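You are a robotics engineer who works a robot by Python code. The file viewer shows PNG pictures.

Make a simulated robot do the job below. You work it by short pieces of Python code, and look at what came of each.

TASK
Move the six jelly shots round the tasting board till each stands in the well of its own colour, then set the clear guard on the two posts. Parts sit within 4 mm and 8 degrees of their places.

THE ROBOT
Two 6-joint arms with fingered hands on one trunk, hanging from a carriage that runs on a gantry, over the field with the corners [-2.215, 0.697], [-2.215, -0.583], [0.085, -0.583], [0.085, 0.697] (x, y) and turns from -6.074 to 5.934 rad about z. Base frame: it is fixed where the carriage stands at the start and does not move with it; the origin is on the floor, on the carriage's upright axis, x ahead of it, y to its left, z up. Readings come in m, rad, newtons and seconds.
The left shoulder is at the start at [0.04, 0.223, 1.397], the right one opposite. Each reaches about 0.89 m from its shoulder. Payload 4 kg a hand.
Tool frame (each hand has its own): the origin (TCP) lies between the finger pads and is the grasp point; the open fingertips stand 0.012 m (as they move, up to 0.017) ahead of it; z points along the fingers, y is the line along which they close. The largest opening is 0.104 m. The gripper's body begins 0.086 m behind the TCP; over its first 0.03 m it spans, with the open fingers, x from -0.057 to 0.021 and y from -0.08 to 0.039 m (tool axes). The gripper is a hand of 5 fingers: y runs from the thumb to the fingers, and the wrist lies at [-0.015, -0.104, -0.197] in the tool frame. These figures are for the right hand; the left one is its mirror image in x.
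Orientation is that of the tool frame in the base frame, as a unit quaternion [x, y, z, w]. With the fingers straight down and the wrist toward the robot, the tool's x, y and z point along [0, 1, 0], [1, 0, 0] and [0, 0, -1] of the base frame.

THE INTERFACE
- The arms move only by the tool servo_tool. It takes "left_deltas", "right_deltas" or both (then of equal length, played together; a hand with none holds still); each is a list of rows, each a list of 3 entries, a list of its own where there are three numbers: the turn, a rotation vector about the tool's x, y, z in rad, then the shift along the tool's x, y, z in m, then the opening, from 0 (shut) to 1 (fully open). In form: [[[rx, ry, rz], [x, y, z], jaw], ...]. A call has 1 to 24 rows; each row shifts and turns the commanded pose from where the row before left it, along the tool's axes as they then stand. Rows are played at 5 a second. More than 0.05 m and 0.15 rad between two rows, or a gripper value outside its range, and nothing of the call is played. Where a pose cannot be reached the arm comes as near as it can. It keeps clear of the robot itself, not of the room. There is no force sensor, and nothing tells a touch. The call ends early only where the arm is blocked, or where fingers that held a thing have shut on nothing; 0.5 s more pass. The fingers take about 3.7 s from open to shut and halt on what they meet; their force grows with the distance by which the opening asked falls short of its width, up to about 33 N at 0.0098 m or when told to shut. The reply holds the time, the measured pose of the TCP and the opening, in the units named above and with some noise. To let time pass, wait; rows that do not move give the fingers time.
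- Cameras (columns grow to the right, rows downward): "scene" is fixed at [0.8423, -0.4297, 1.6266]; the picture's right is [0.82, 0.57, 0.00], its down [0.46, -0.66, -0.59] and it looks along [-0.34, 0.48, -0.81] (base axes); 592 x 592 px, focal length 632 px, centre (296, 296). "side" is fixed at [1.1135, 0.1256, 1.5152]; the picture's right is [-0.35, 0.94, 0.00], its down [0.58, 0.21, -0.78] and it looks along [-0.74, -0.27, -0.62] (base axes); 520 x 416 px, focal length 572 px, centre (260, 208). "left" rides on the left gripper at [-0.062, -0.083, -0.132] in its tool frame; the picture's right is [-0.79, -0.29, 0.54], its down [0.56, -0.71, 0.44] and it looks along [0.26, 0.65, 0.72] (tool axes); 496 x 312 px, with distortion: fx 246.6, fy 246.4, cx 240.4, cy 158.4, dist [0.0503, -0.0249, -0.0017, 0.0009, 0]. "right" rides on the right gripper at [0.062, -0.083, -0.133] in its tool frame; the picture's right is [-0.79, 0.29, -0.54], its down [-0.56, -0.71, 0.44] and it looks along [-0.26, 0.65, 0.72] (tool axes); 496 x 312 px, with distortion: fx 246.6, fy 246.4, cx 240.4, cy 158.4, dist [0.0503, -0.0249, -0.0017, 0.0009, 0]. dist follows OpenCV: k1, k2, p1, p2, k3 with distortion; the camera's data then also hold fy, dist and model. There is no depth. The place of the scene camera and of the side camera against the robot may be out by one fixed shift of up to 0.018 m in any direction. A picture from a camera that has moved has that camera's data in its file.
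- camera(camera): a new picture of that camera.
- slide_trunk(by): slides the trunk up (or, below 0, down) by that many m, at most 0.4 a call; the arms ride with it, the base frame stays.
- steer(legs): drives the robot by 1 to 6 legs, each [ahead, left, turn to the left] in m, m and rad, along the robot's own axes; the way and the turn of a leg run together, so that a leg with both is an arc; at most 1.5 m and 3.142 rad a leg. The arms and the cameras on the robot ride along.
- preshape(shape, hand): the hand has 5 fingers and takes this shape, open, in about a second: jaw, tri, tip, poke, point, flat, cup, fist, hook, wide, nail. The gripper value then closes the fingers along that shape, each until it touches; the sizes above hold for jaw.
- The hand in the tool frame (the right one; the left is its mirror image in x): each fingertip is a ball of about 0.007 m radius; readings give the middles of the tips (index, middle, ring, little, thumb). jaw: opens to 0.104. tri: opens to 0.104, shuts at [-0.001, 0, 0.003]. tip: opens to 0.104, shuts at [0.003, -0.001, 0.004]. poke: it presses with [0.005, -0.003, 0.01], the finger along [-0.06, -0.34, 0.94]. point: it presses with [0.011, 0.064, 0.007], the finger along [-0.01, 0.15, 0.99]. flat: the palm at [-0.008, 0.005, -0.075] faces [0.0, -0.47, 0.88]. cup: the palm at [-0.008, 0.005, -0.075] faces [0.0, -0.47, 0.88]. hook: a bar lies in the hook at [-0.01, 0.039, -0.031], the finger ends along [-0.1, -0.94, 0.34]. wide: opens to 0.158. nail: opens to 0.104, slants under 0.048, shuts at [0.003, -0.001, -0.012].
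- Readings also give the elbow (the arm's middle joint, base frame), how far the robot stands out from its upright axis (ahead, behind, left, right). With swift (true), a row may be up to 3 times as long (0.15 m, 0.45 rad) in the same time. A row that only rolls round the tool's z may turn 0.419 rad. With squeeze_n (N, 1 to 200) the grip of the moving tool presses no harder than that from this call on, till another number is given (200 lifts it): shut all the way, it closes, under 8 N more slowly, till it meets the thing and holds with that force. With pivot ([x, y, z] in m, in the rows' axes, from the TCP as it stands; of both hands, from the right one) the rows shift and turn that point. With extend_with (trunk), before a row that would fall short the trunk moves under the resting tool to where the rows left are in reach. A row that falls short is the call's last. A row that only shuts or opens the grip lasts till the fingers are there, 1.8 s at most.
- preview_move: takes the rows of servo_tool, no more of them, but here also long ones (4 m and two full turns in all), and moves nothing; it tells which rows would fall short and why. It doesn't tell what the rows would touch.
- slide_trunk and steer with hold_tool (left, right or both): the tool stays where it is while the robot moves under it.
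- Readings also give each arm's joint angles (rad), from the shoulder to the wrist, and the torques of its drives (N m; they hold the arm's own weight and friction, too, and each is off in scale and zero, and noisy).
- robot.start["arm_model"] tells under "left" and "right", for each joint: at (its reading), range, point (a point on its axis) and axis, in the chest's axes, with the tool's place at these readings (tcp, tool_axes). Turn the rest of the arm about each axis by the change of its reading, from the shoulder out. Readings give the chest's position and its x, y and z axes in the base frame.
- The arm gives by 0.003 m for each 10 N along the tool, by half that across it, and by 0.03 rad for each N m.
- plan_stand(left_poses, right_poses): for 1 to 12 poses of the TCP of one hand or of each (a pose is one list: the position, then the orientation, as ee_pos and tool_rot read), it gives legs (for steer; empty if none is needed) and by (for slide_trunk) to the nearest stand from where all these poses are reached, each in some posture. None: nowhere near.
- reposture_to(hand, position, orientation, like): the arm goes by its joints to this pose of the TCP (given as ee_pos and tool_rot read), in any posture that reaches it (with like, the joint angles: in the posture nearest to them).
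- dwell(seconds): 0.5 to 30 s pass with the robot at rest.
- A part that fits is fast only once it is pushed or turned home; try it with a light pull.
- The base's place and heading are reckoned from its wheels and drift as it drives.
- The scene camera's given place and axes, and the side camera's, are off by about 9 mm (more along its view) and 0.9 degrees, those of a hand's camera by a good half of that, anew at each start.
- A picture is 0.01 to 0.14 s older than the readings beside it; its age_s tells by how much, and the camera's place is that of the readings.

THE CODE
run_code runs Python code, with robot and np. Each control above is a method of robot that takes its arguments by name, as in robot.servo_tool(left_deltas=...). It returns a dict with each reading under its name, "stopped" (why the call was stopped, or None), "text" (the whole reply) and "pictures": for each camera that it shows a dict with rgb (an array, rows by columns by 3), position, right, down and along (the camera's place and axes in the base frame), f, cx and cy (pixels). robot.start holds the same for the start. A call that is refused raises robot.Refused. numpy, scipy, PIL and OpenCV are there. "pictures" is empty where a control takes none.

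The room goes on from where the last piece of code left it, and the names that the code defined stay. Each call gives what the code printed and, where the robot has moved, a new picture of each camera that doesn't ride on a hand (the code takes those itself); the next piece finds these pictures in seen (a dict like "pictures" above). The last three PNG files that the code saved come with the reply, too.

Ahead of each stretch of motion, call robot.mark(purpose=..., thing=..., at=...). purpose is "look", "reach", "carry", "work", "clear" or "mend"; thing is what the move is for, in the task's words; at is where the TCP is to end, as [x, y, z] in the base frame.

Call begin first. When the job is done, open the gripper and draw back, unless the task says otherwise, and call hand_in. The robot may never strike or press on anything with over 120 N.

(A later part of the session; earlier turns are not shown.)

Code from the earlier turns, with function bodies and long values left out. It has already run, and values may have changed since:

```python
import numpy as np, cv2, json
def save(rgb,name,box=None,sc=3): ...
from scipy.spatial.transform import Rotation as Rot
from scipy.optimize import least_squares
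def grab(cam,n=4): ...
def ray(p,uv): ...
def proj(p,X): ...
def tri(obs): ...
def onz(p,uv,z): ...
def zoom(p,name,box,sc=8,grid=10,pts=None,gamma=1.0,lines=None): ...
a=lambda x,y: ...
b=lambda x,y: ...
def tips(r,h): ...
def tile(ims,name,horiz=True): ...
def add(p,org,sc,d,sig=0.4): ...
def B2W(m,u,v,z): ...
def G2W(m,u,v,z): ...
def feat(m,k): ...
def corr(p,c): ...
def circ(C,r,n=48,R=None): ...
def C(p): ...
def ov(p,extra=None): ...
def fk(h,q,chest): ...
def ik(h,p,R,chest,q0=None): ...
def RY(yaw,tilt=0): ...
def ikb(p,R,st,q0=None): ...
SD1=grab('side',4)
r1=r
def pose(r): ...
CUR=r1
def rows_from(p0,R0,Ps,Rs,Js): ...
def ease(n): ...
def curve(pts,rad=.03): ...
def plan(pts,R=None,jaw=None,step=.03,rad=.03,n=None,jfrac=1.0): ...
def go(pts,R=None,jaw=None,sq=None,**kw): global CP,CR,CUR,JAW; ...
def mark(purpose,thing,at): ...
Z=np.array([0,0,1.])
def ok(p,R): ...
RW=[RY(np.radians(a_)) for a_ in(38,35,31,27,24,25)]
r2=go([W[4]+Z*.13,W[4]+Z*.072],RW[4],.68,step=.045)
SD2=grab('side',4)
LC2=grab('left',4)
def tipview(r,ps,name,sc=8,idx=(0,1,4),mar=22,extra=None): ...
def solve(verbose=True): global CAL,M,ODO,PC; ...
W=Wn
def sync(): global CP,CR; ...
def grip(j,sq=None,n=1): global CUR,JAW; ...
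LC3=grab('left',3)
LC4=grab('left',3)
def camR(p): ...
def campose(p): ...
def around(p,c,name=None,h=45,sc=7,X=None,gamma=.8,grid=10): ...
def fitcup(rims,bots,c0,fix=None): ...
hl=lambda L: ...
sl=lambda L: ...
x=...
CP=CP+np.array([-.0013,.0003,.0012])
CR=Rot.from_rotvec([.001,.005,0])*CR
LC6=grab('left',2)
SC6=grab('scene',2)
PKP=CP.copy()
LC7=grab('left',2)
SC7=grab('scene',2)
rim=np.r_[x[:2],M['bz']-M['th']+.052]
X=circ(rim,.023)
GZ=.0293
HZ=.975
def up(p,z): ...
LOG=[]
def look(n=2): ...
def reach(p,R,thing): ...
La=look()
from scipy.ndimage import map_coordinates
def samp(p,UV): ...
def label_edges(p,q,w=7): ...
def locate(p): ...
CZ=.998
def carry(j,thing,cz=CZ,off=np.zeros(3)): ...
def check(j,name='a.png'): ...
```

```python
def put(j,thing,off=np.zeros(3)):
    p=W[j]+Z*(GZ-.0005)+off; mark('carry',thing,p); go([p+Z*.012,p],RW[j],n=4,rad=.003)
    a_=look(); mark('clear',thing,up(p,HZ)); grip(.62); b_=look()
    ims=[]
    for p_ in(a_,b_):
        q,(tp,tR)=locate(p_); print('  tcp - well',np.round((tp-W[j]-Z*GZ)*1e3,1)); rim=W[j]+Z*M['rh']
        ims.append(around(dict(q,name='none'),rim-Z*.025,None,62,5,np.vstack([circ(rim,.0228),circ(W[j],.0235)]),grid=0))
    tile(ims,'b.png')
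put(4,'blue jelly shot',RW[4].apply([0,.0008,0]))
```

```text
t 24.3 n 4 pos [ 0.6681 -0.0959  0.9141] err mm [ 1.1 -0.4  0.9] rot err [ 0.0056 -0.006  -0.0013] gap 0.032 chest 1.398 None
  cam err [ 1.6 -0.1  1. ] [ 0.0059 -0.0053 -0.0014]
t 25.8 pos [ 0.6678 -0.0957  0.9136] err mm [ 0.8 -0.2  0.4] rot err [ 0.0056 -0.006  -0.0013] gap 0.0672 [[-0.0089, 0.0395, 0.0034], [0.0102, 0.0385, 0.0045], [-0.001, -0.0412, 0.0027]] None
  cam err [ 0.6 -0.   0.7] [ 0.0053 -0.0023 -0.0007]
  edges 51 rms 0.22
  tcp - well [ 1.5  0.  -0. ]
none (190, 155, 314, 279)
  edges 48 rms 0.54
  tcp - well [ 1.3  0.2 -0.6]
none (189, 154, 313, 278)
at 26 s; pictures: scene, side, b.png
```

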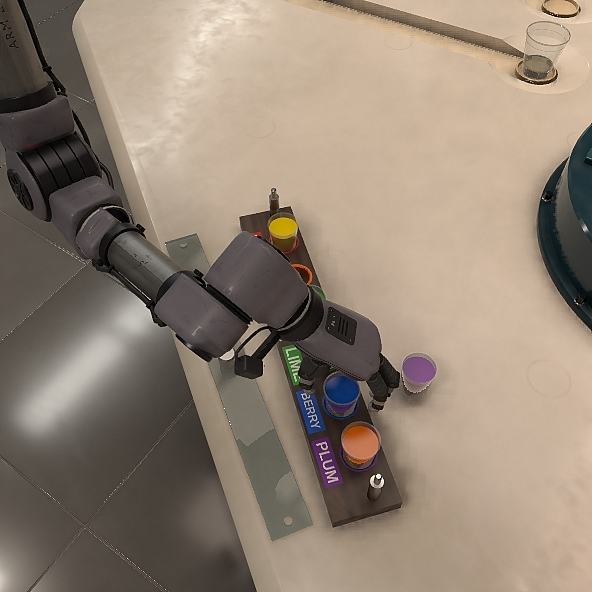

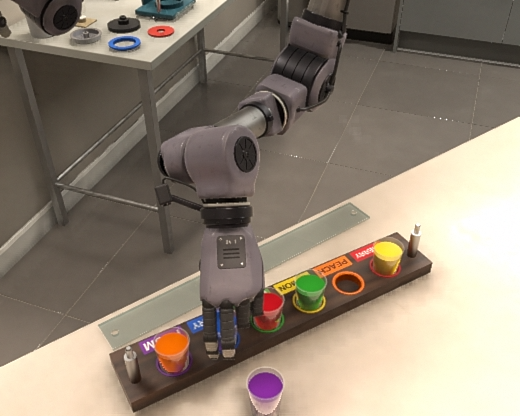

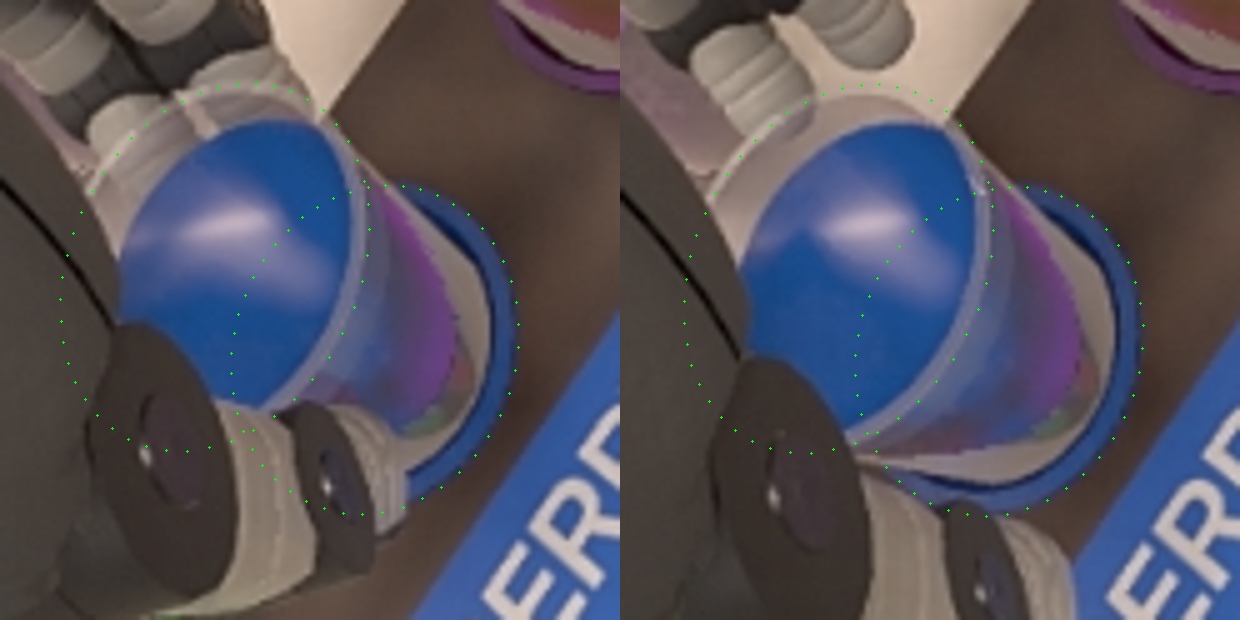

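```python
def yo(j): return RW[j].apply([0,.0007,0])
def take(j,thing):
    reach(W[j]+Z*GZ+yo(j),RW[j],thing)
    p=look(); q,(tp,tR)=locate(p); e=tp-W[j]-Z*GZ; print('  tcp - well',np.round(e*1e3,1))
    assert np.linalg.norm(e)<.003
    grip(0,4.5); assert .028<CUR['left_finger_gap']<.046
take(5,'orange jelly shot')
carry(1,'orange jelly shot',off=yo(1))
ck=check(1)
```

```text
t 27.9 n 8 pos [ 0.7213 -0.142   0.9141] err mm [ 0.8 -1.6  0.4] rot err [-0.0011 -0.0017  0.0012] gap 0.0684 chest 1.3979 None
  cam err [ 1.  -0.6  0.2] [ 0.0007 -0.004  -0.0002]
  edges 15 rms 0.18
  tcp - well [ 1.1 -0.9  0.5]
t 30.0 pos [ 0.721  -0.1419  0.9142] err mm [ 0.5 -1.5  0.5] rot err [ 0.0006 -0.0028 -0.0016] gap 0.0345 [[-0.0082, 0.0234, 0.0031], [0.0097, 0.0236, 0.0043], [0.0004, -0.0279, 0.0025]] None
t 34.5 n 21 pos [0.5053 0.0386 0.9309] err mm [-0.6 -0.8 -0.8] rot err [-0.0018 -0.0035 -0.0049] gap 0.036 chest 1.3979 None
  cam err [-0.1  0.8 -0.5] [ 0.0006 -0.0022 -0.0051]
  edges 72 rms 0.17
  tcp - well [ 1.4  0.2 17.1]
none (189, 154, 313, 278)
scene (259, 227, 331, 299)
at 35 s; pictures: scene, side, a.png
```

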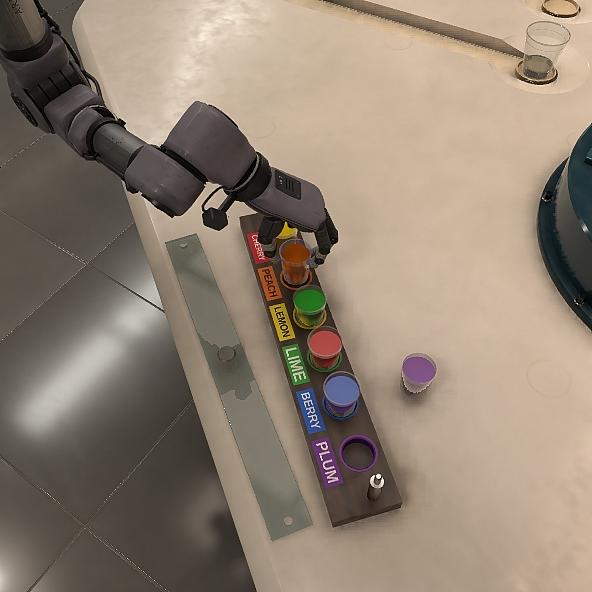

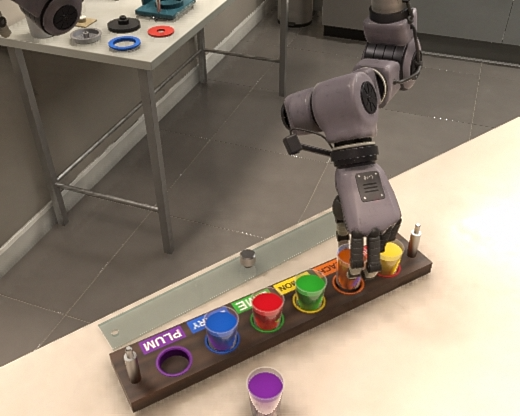

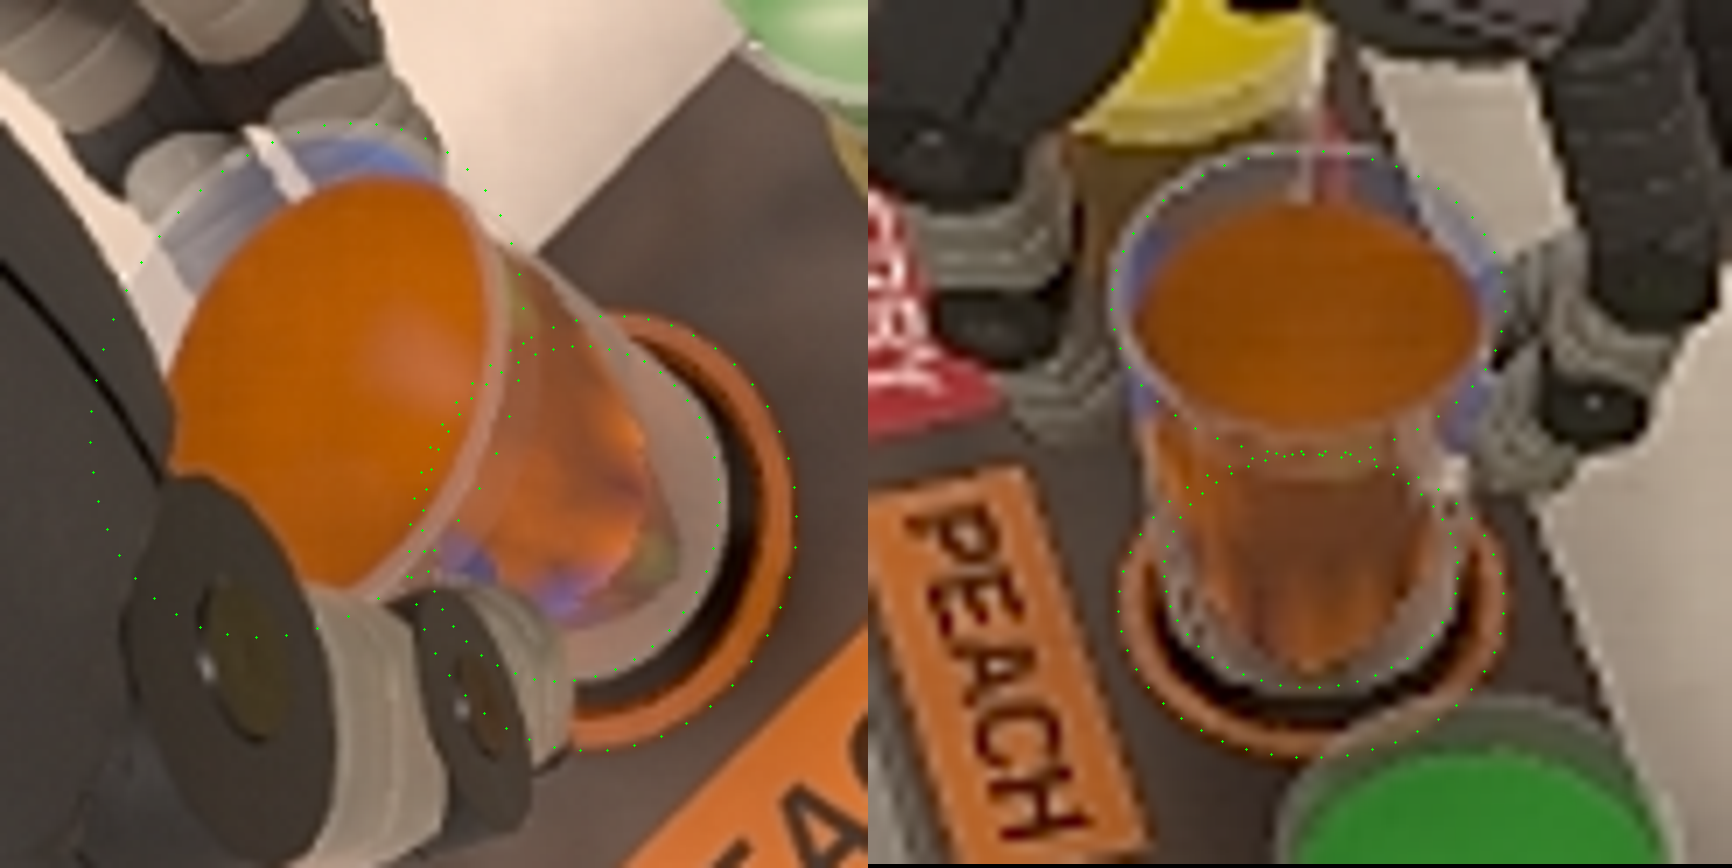

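```python
put(1,'orange jelly shot',yo(1)+Z*.0005)
reach(PKP,RW[4],'purple jelly shot')
p=look(); around(p,CP-Z*.01,'c.png',62,5,circ(CP+Z*.011,.0228),grid=0)
grip(0,4.5); assert .028<CUR['left_finger_gap']<.046
carry(5,'purple jelly shot',cz=.962,off=yo(5)+np.array([-.0003,.0008,0]))
ck=check(5)
```

```text
t 35.8 n 4 pos [0.5054 0.0396 0.9136] err mm [-0.5  0.2 -0.1] rot err [-0.0018 -0.0035 -0.0049] gap 0.036 chest 1.398 None
  cam err [-0.2  0.8 -0.4] [-0.0002 -0.0039 -0.0051]
t 37.4 pos [0.5052 0.0397 0.9135] err mm [-0.7  0.3 -0.2] rot err [-0.0018 -0.0035 -0.0049] gap 0.0637 [[-0.0088, 0.039, 0.0038], [0.0103, 0.0387, 0.0033], [-0.0003, -0.0413, 0.0036]] None
  cam err [-0.3  0.9 -0.5] [-0.0001 -0.0036 -0.005 ]
  edges 72 rms 0.22
  tcp - well [ 0.9  0.6 -0.6]
none (190, 154, 314, 278)
  edges 69 rms 0.54
  tcp - well [ 0.8  0.8 -0.9]
none (190, 153, 314, 277)
t 40.8 n 15 pos [ 0.7284 -0.0128  0.9017] err mm [-0.1 -1.  -0.9] rot err [-0.0017  0.0011  0.0014] gap 0.0652 chest 1.3979 None
  cam err [-1.3 -1.4 -0.3] [-0.0055 -0.0016 -0.0017]
left (185, 149, 309, 273)
t 42.7 pos [ 0.7285 -0.0127  0.9018] err mm [-0.  -0.9 -0.8] rot err [-0.0017  0.0011  0.0014] gap 0.0342 [[-0.0077, 0.0241, 0.0041], [0.0103, 0.0226, 0.0035], [-0.0004, -0.0276, 0.0028]] None
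t 45.3 n 11 pos [ 0.7204 -0.1398  0.9306] err mm [ 0.2 -0.2 -1.1] rot err [-0.0005 -0.0044  0.0012] gap 0.0342 chest 1.3979 None
  cam err [-0.2  0.  -0.5] [-0.0028 -0.0028  0.0014]
  edges 27 rms 0.17
  tcp - well [-0.1  0.5 18.1]
none (190, 152, 314, 276)
scene (324, 406, 396, 478)
at 45 s; pictures: scene, side, b.png, c.png, a.png
```

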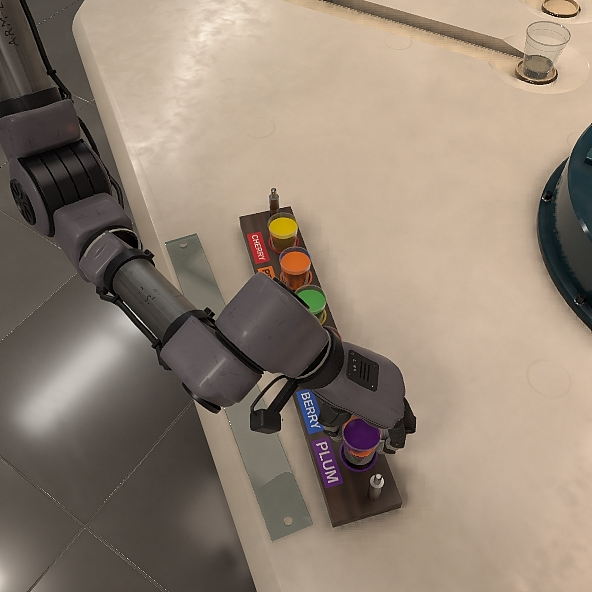

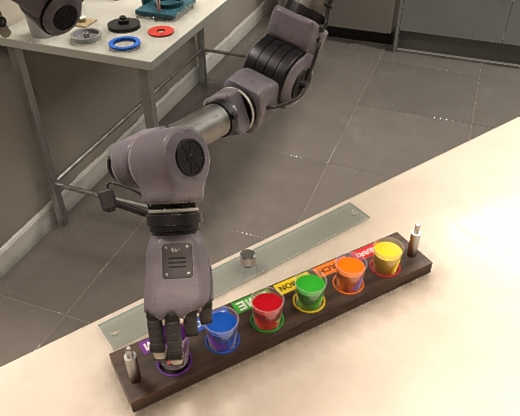

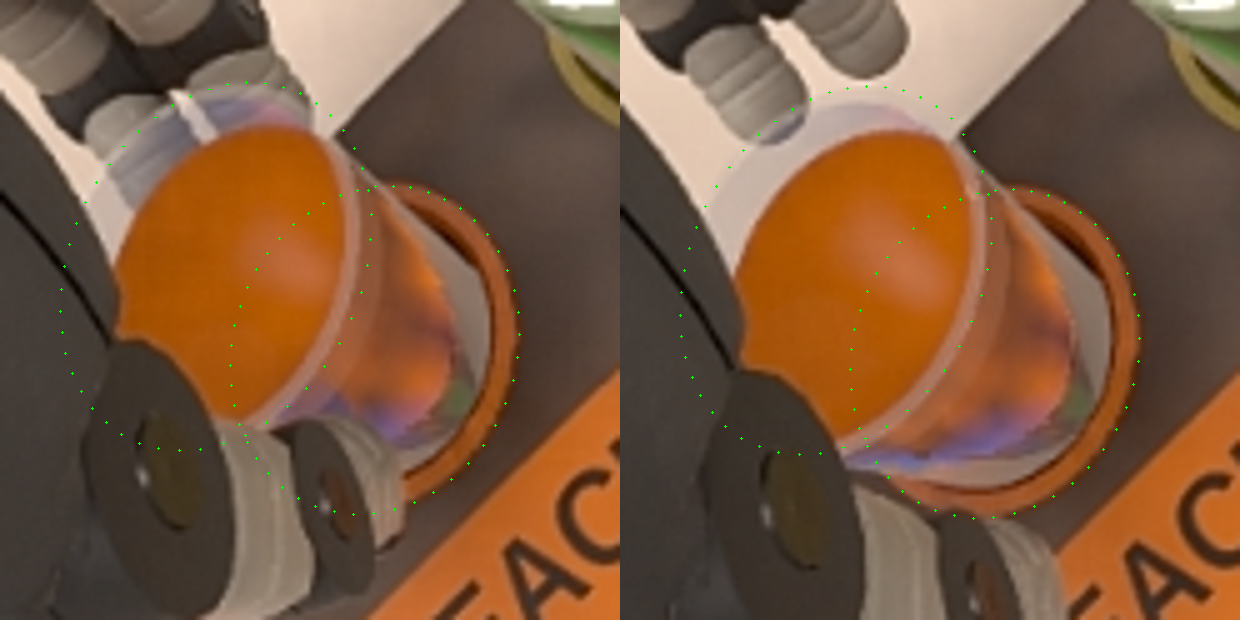

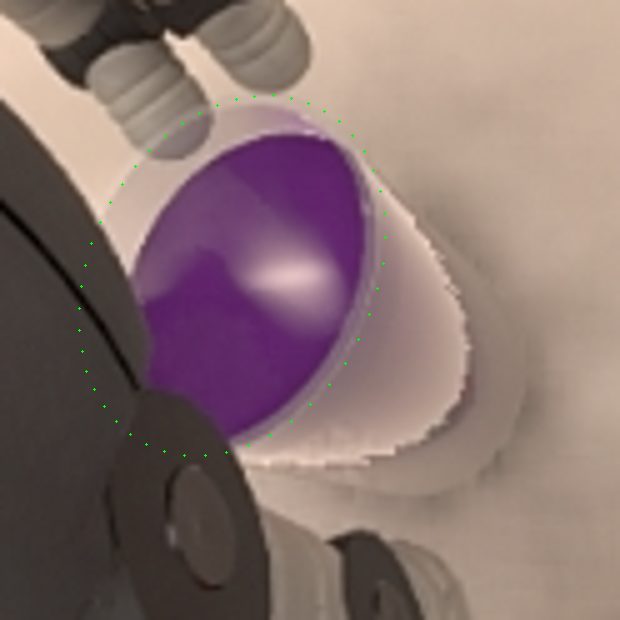

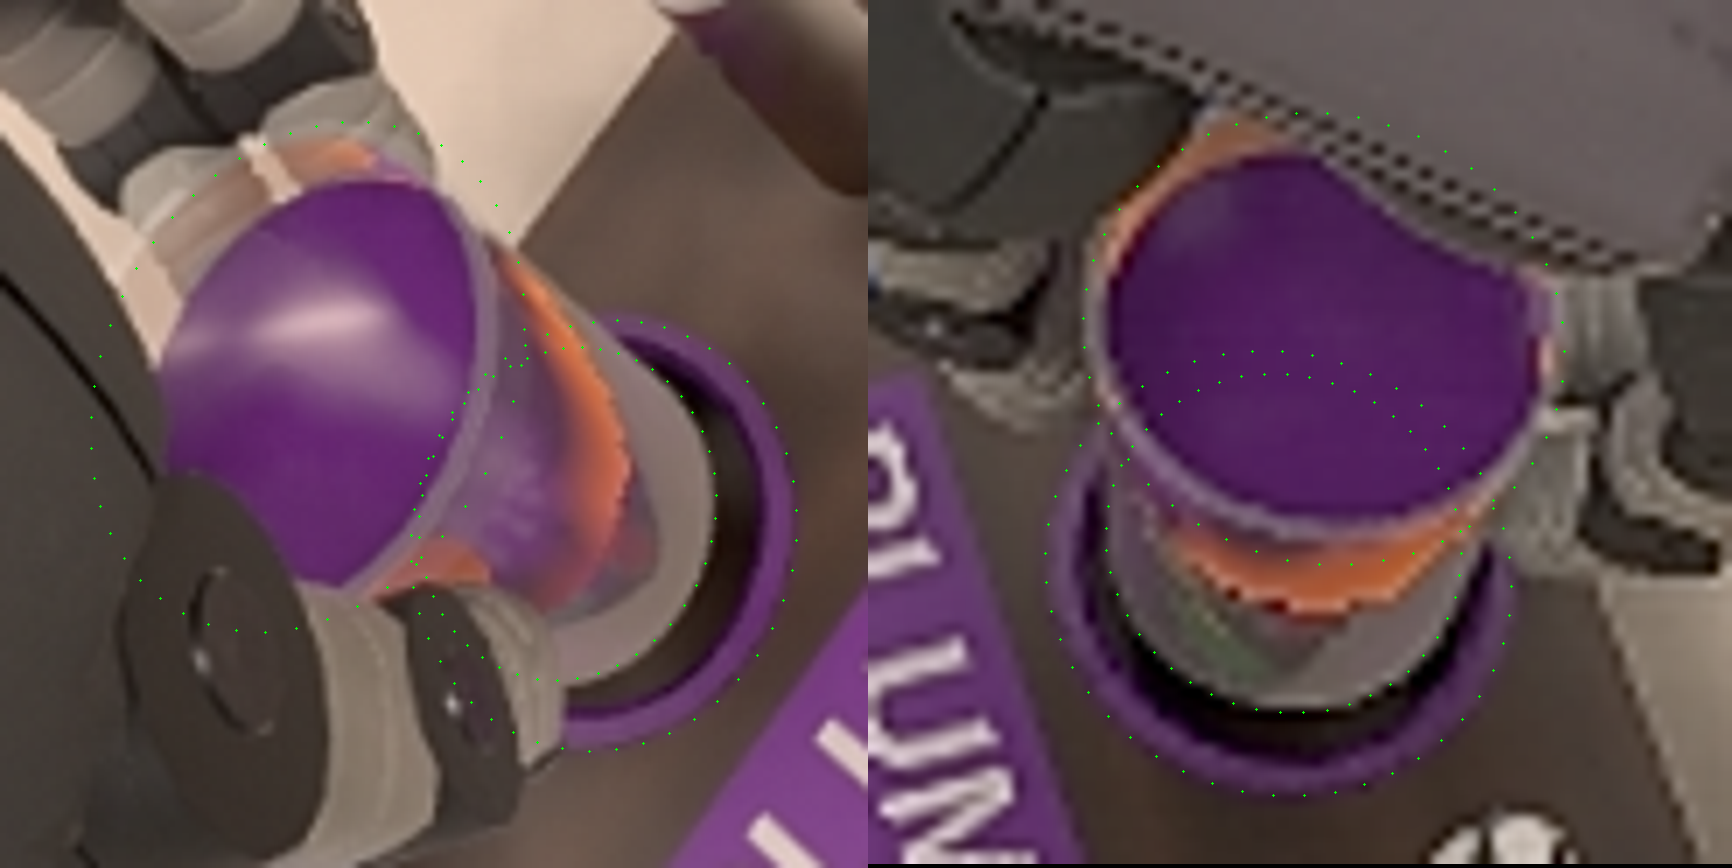

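```python
put(5,'purple jelly shot',yo(5)+np.array([0,.0002,0]))
def yo(j): return RW[j].apply([-.0005,.0006,0])
take(3,'red jelly shot')
PK2=up(B2W(M,-.05,.115,0),PKP[2]); print(PK2)
mark('carry','red jelly shot',PK2)
go([up(CP,.955),up(PK2,.955),PK2],RW[2],step=.024,rad=.018)
p=look()
mark('clear','red jelly shot',up(PK2,HZ)); grip(.62)
p2=look()
tile([around(p_,CP-Z*.01,None,62,5,circ(CP+Z*.011,.0228),grid=0) for p_ in(p,p2)],'c.png')
```

```text
t 46.4 n 4 pos [ 0.7206 -0.1418  0.9125] err mm [ 0.1 -1.6 -0.7] rot err [-0.0015 -0.0061  0.0012] gap 0.0342 chest 1.3979 None
  cam err [0.4 0.1 0.1] [-0.0031 -0.003   0.    ]
t 48.0 pos [ 0.7207 -0.1418  0.9128] err mm [ 0.2 -1.6 -0.4] rot err [-0.0015 -0.0061  0.0012] gap 0.0656 [[-0.0083, 0.0386, 0.0042], [0.0101, 0.0407, 0.004], [0.0001, -0.0406, 0.0026]] None
  cam err [0.5 0.1 0.4] [-0.0031 -0.0032 -0.0003]
  edges 25 rms 0.16
  tcp - well [ 0.4 -0.4 -0.4]
none (189, 153, 313, 277)
  edges 21 rms 0.15
  tcp - well [ 0.6 -0.4 -0.3]
none (189, 153, 313, 277)
t 50.6 n 11 pos [ 0.6126 -0.05    0.9136] err mm [-0.8  1.  -0.1] rot err [ 0.0045 -0.0004 -0.006 ] gap 0.0661 chest 1.3979 None
  cam err [ 0.2 -0.1 -0.6] [ 0.0058 -0.0017 -0.0043]
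  edges 77 rms 0.25
  tcp - well [ 1.4 -0.3 -1.2]
t 52.7 pos [ 0.6127 -0.0499  0.9138] err mm [-0.7  1.1  0.1] rot err [ 0.0045 -0.0004 -0.006 ] gap 0.0351 [[-0.0085, 0.0235, 0.0042], [0.0104, 0.0226, 0.0038], [0.0002, -0.0285, 0.0031]] None
[0.6212 0.0919 0.9026]
t 55.8 n 14 pos [0.6209 0.0922 0.9033] err mm [-0.3  0.3  0.7] rot err [ 0.      0.     -0.0014] gap 0.0328 chest 1.398 None
  cam err [0.2 0.2 1.5] [-0.0003  0.0002 -0.003 ]
t 57.5 pos [0.6207 0.092  0.9022] err mm [-0.5  0.1 -0.4] rot err [ 0.      0.     -0.0014] gap 0.0638 [[-0.0088, 0.0391, 0.0043], [0.0092, 0.0393, 0.0041], [-0.0006, -0.04, 0.0032]] None
  cam err [ 0.6  0.1 -0.3] [-0.0005 -0.0002 -0.0021]
left (188, 152, 312, 276)
left (186, 152, 310, 276)
at 57 s; pictures: scene, side, b.png, c.png
```

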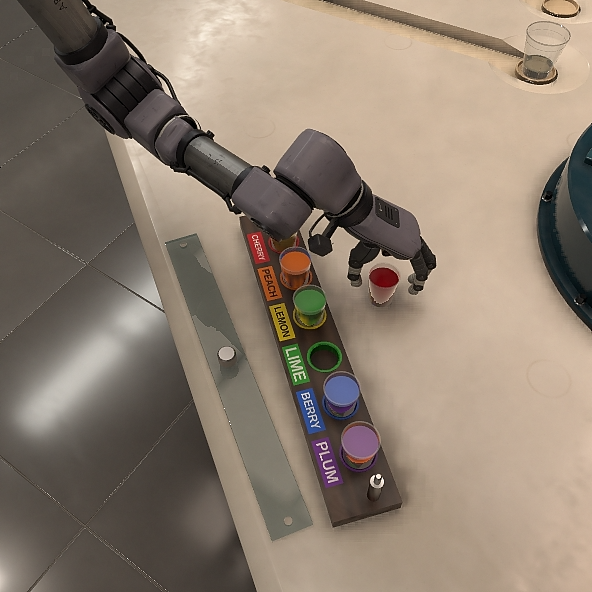

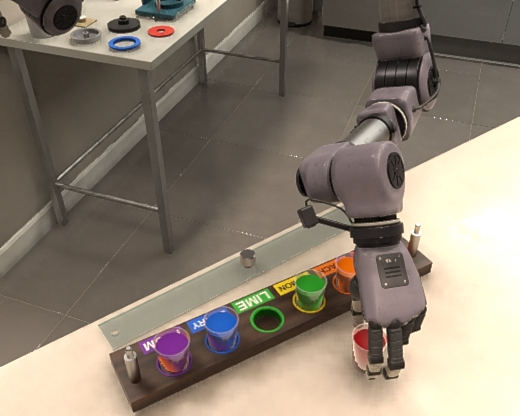

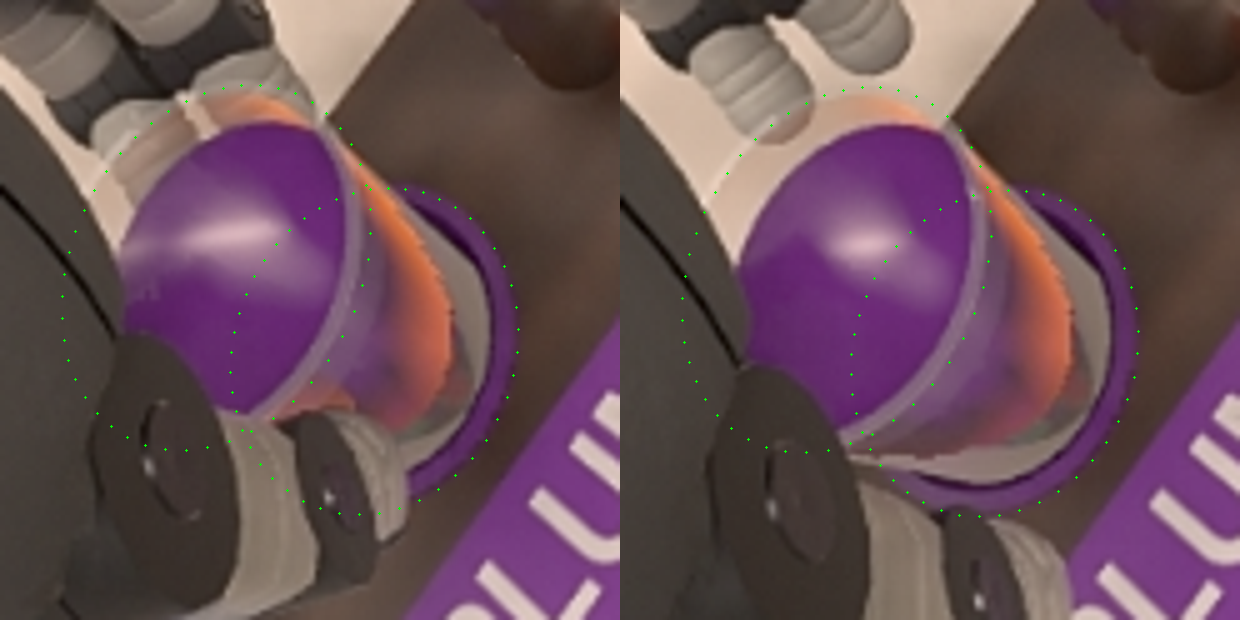

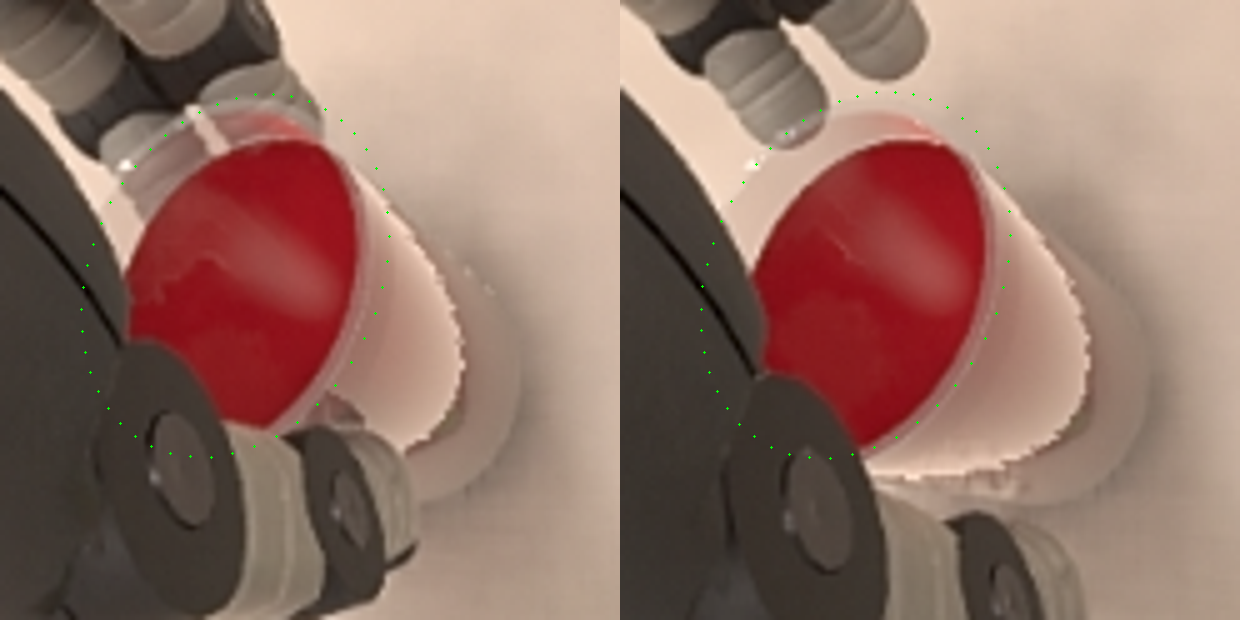

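```python
def yo(j): return RW[j].apply([-.0003,.0005,0])
take(2,'green jelly shot')
carry(3,'green jelly shot',cz=.956,off=yo(3)+np.array([-.0003,.0003,.0005]))
ck=check(3)
```

```text
t 59.9 n 10 pos [ 0.5597 -0.0056  0.9129] err mm [ 0.2  0.4 -0.8] rot err [ 0.      0.     -0.0014] gap 0.0652 chest 1.3979 None
  cam err [-0.7  0.4 -0.7] [-0.0009  0.0026 -0.0028]
  edges 71 rms 0.23
  tcp - well [ 0.7  0.6 -0.7]
t 61.8 pos [ 0.5597 -0.0057  0.9129] err mm [ 0.2  0.3 -0.8] rot err [ 0.      0.     -0.0014] gap 0.0354 [[-0.0069, 0.0232, 0.0044], [0.0098, 0.024, 0.0036], [0.0003, -0.0271, 0.0022]] None
t 63.5 n 6 pos [ 0.6125 -0.0515  0.9332] err mm [-0.4 -0.9  1. ] rot err [ 0.0027  0.0007 -0.0005] gap 0.0353 chest 1.3979 None
  cam err [ 0.4 -0.6 -0.4] [ 0.     -0.0004 -0.0006]
  edges 82 rms 0.23
  tcp - well [ 0.2  0.2 17.9]
none (190, 153, 314, 277)
scene (288, 308, 360, 380)
at 63 s; pictures: scene, side, a.png
```

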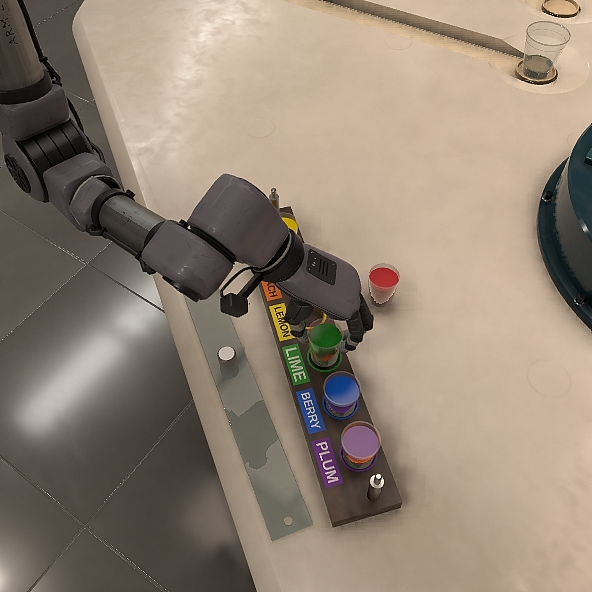

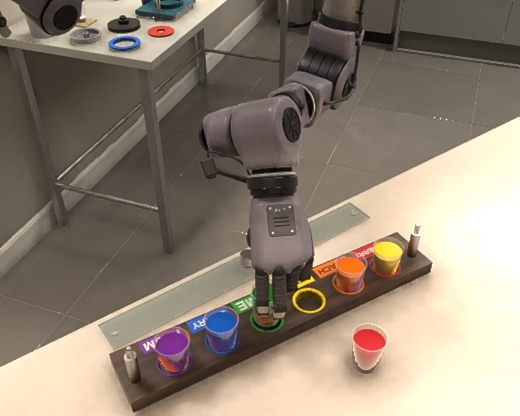

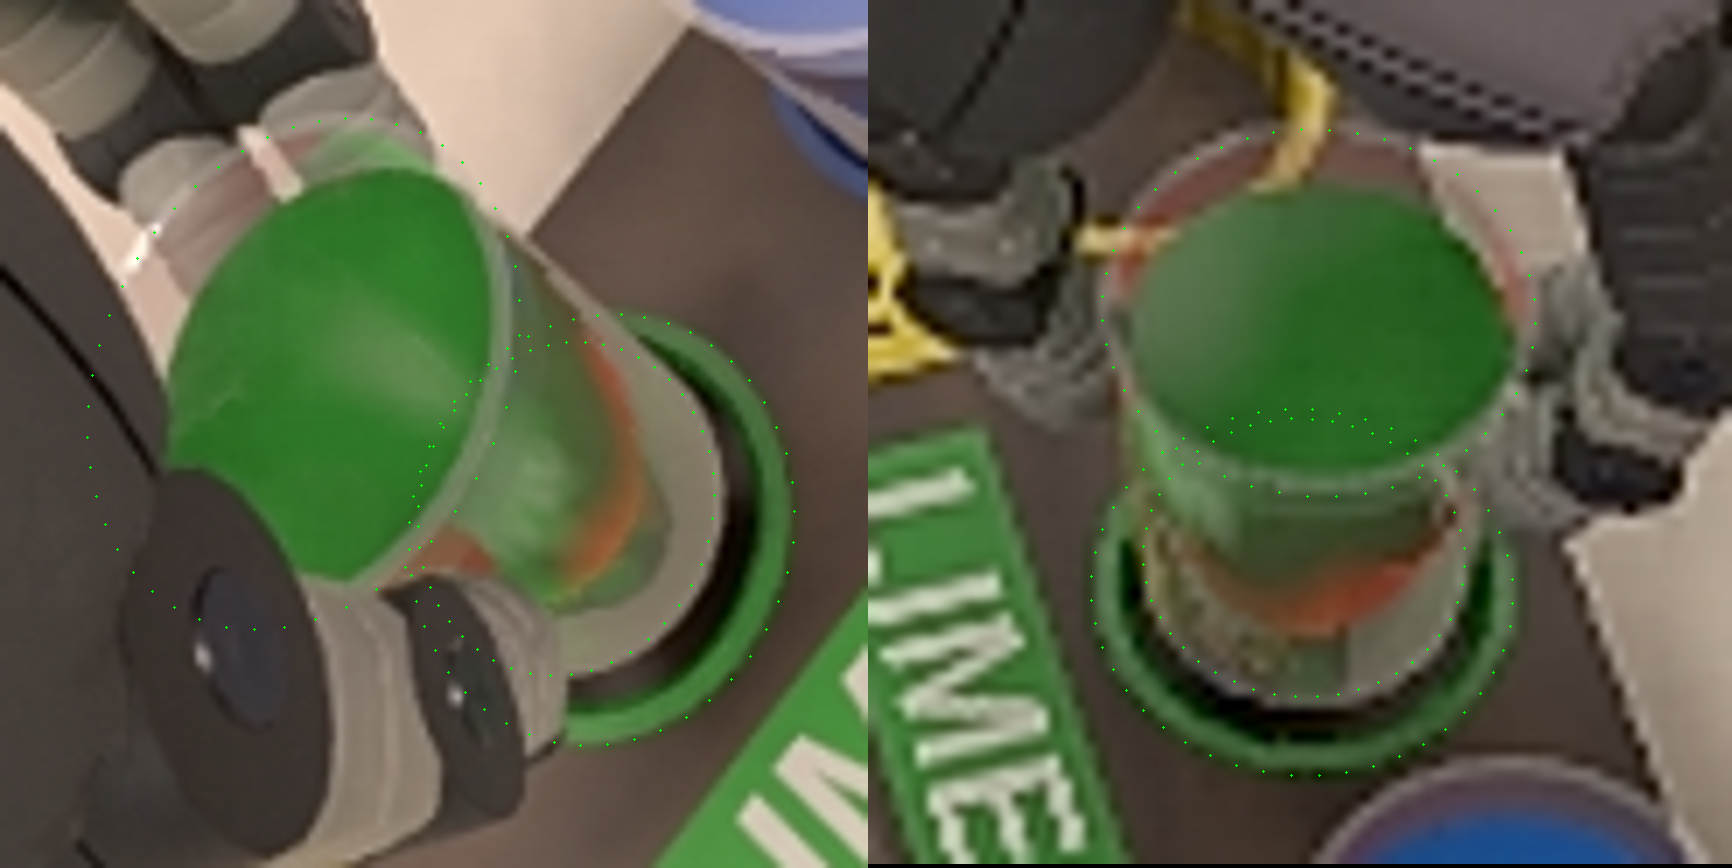

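```python
put(3,'green jelly shot',yo(3)+np.array([-.0003,.0003,.0003]))
print(CUR['left_fingertips'])
def intool(p,r):
    q=C(p); mp,mR=pose(r); q['position']=mR.inv().apply(q['position']-mp)
    for k in('right','down','along'): q[k]=mR.inv().apply(q[k])
    return q
print('little PIP',tri([(intool(SD1,r1),(141,140)),(intool(SD2,r2),(257.5,285.5))]))
print('ring PIP',tri([(intool(SD1,r1),(120,148.5)),(intool(SD2,r2),(242.5,297))]))
for a_ in(38,30): print(RY(np.radians(a_)).inv().apply(feat(M,'PA')-W[0]-Z*GZ))
zoom(SD1,'a.png',(100,90,180,170),10,gamma=.6)
```

```text
t 64.7 n 4 pos [ 0.6123 -0.0515  0.9134] err mm [-0.6 -0.9 -0.1] rot err [ 0.0027  0.0007 -0.0005] gap 0.0353 chest 1.398 None
  cam err [ 0.3  0.  -0.4] [0.0015 0.0015 0.0007]
t 66.3 pos [ 0.612  -0.0516  0.9133] err mm [-0.9 -1.  -0.2] rot err [ 0.0027  0.0007 -0.0005] gap 0.0655 [[-0.0096, 0.0396, 0.0043], [0.01, 0.0394, 0.0045], [0.0001, -0.0409, 0.0025]] None
  cam err [ 0.   0.  -0.5] [0.0014 0.0015 0.0006]
  edges 80 rms 0.24
  tcp - well [ 1.   0.1 -0.4]
none (189, 154, 313, 278)
  edges 77 rms 0.23
  tcp - well [ 0.7  0.  -0.5]
none (189, 153, 313, 277)
[[-0.0096, 0.0396, 0.0043], [0.01, 0.0394, 0.0045], [0.0261, -0.0063, -0.0559], [0.0419, -0.0087, -0.0615], [0.0001, -0.0409, 0.0025]]
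little PIP (array([ 0.0465,  0.0177, -0.045 ]), [np.float64(0.002424344194742211), np.float64(0.0024243441947421835)])
ring PIP (array([ 0.0279,  0.0266, -0.0354]), [np.float64(0.002763404512629972), np.float64(0.0027634045126300024)])
[ 0.0517 -0.0108 -0.0321]
[ 0.0496 -0.0179 -0.0321]
at 66 s; pictures: scene, side, b.png, a.png
```

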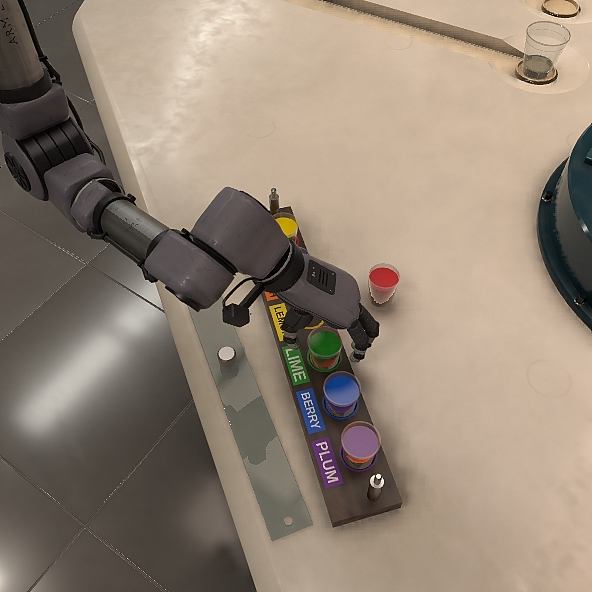

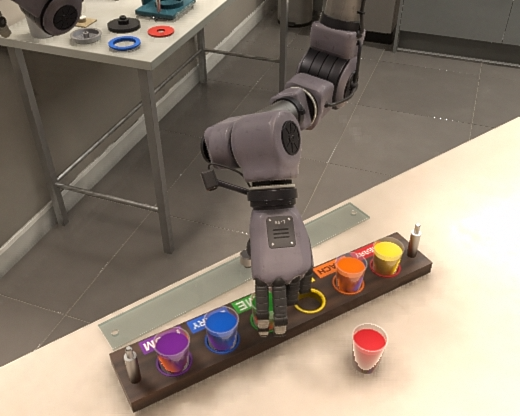

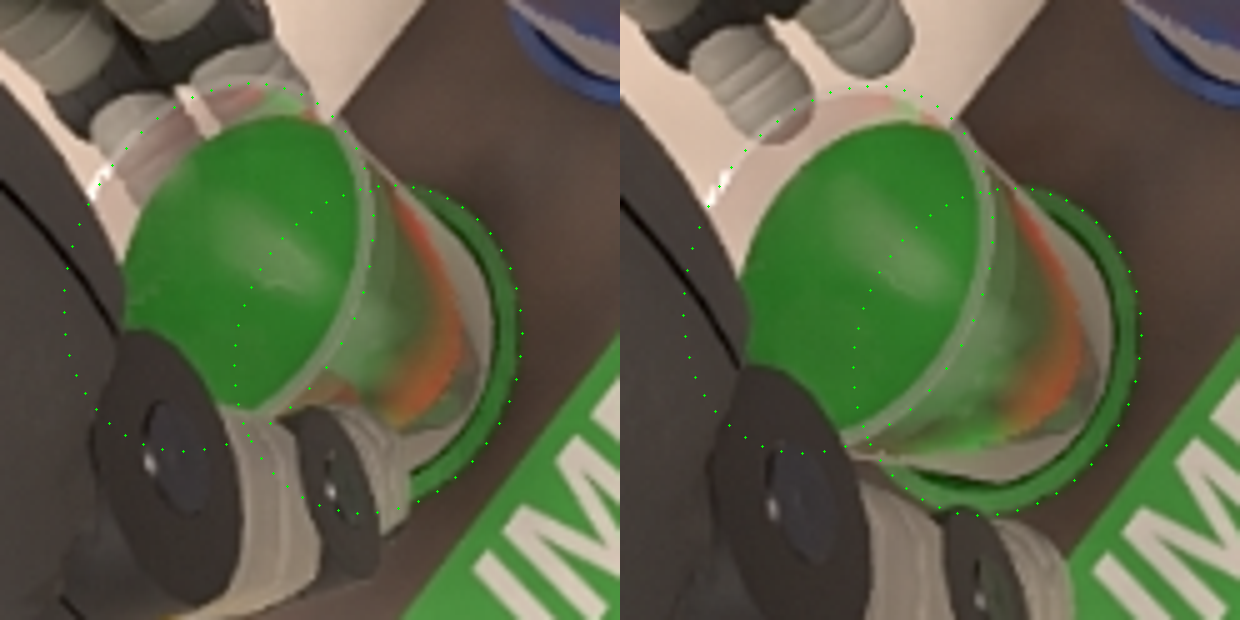

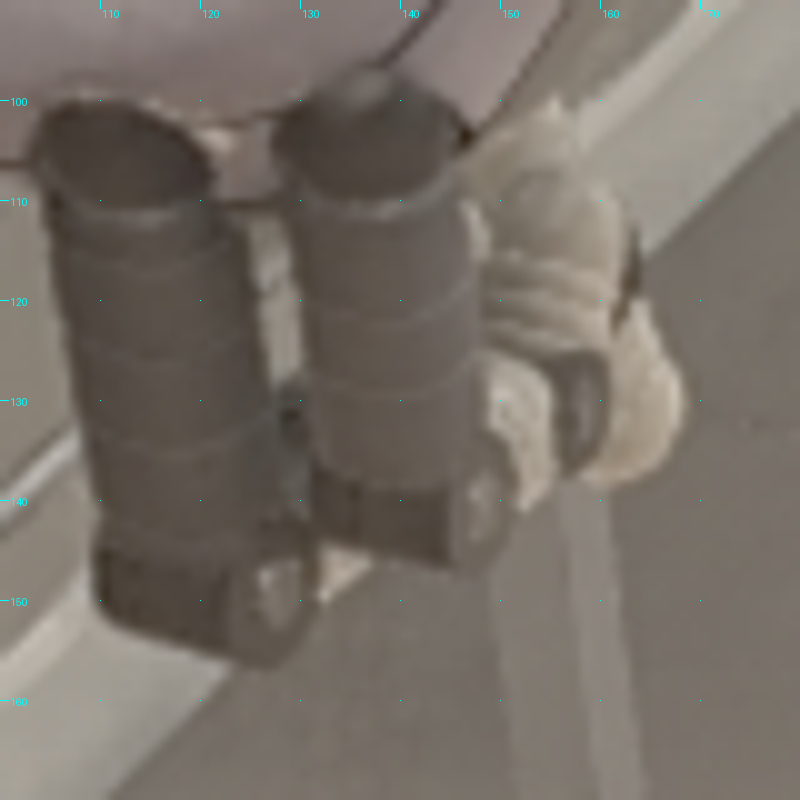

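```python
RW[0]=RY(np.radians(34))
take(0,'yellow jelly shot')
sd_=grab('side',2); around(sd_,feat(M,'PA'),'c.png',45,8)
carry(2,'yellow jelly shot',off=yo(2)+np.array([-.0003,0,.0005]))
ck=check(2)
```

```text
t 69.4 n 14 pos [0.4516 0.082  0.9135] err mm [-0.6 -1.9 -0.2] rot err [-0.0018  0.0009 -0.0009] gap 0.0661 chest 1.3979 None
  cam err [ 0.7 -1.6 -0.2] [-0.0021  0.0008 -0.0028]
  edges 66 rms 0.19
  tcp - well [ 1.2 -0.8 -1.2]
t 71.5 pos [0.4518 0.0823 0.9138] err mm [-0.4 -1.6  0.1] rot err [-0.0009 -0.0018 -0.0009] gap 0.0336 [[-0.0067, 0.022, 0.0044], [0.0101, 0.0221, 0.004], [0.0, -0.0291, 0.0031]] None
side (373, 179, 463, 269)
t 74.6 n 14 pos [ 0.5598 -0.0053  0.9309] err mm [ 0.6  0.7 -1.3] rot err [ 0.0027  0.0008 -0.0014] gap 0.0324 chest 1.3979 None
  cam err [ 0.2 -0.8 -1.1] [0.0018 0.0017 0.0005]
  edges 77 rms 0.24
  tcp - well [ 0.9 -0.1 17.2]
none (189, 154, 313, 278)
scene (273, 265, 345, 337)
at 75 s; pictures: scene, side, c.png, a.png
```

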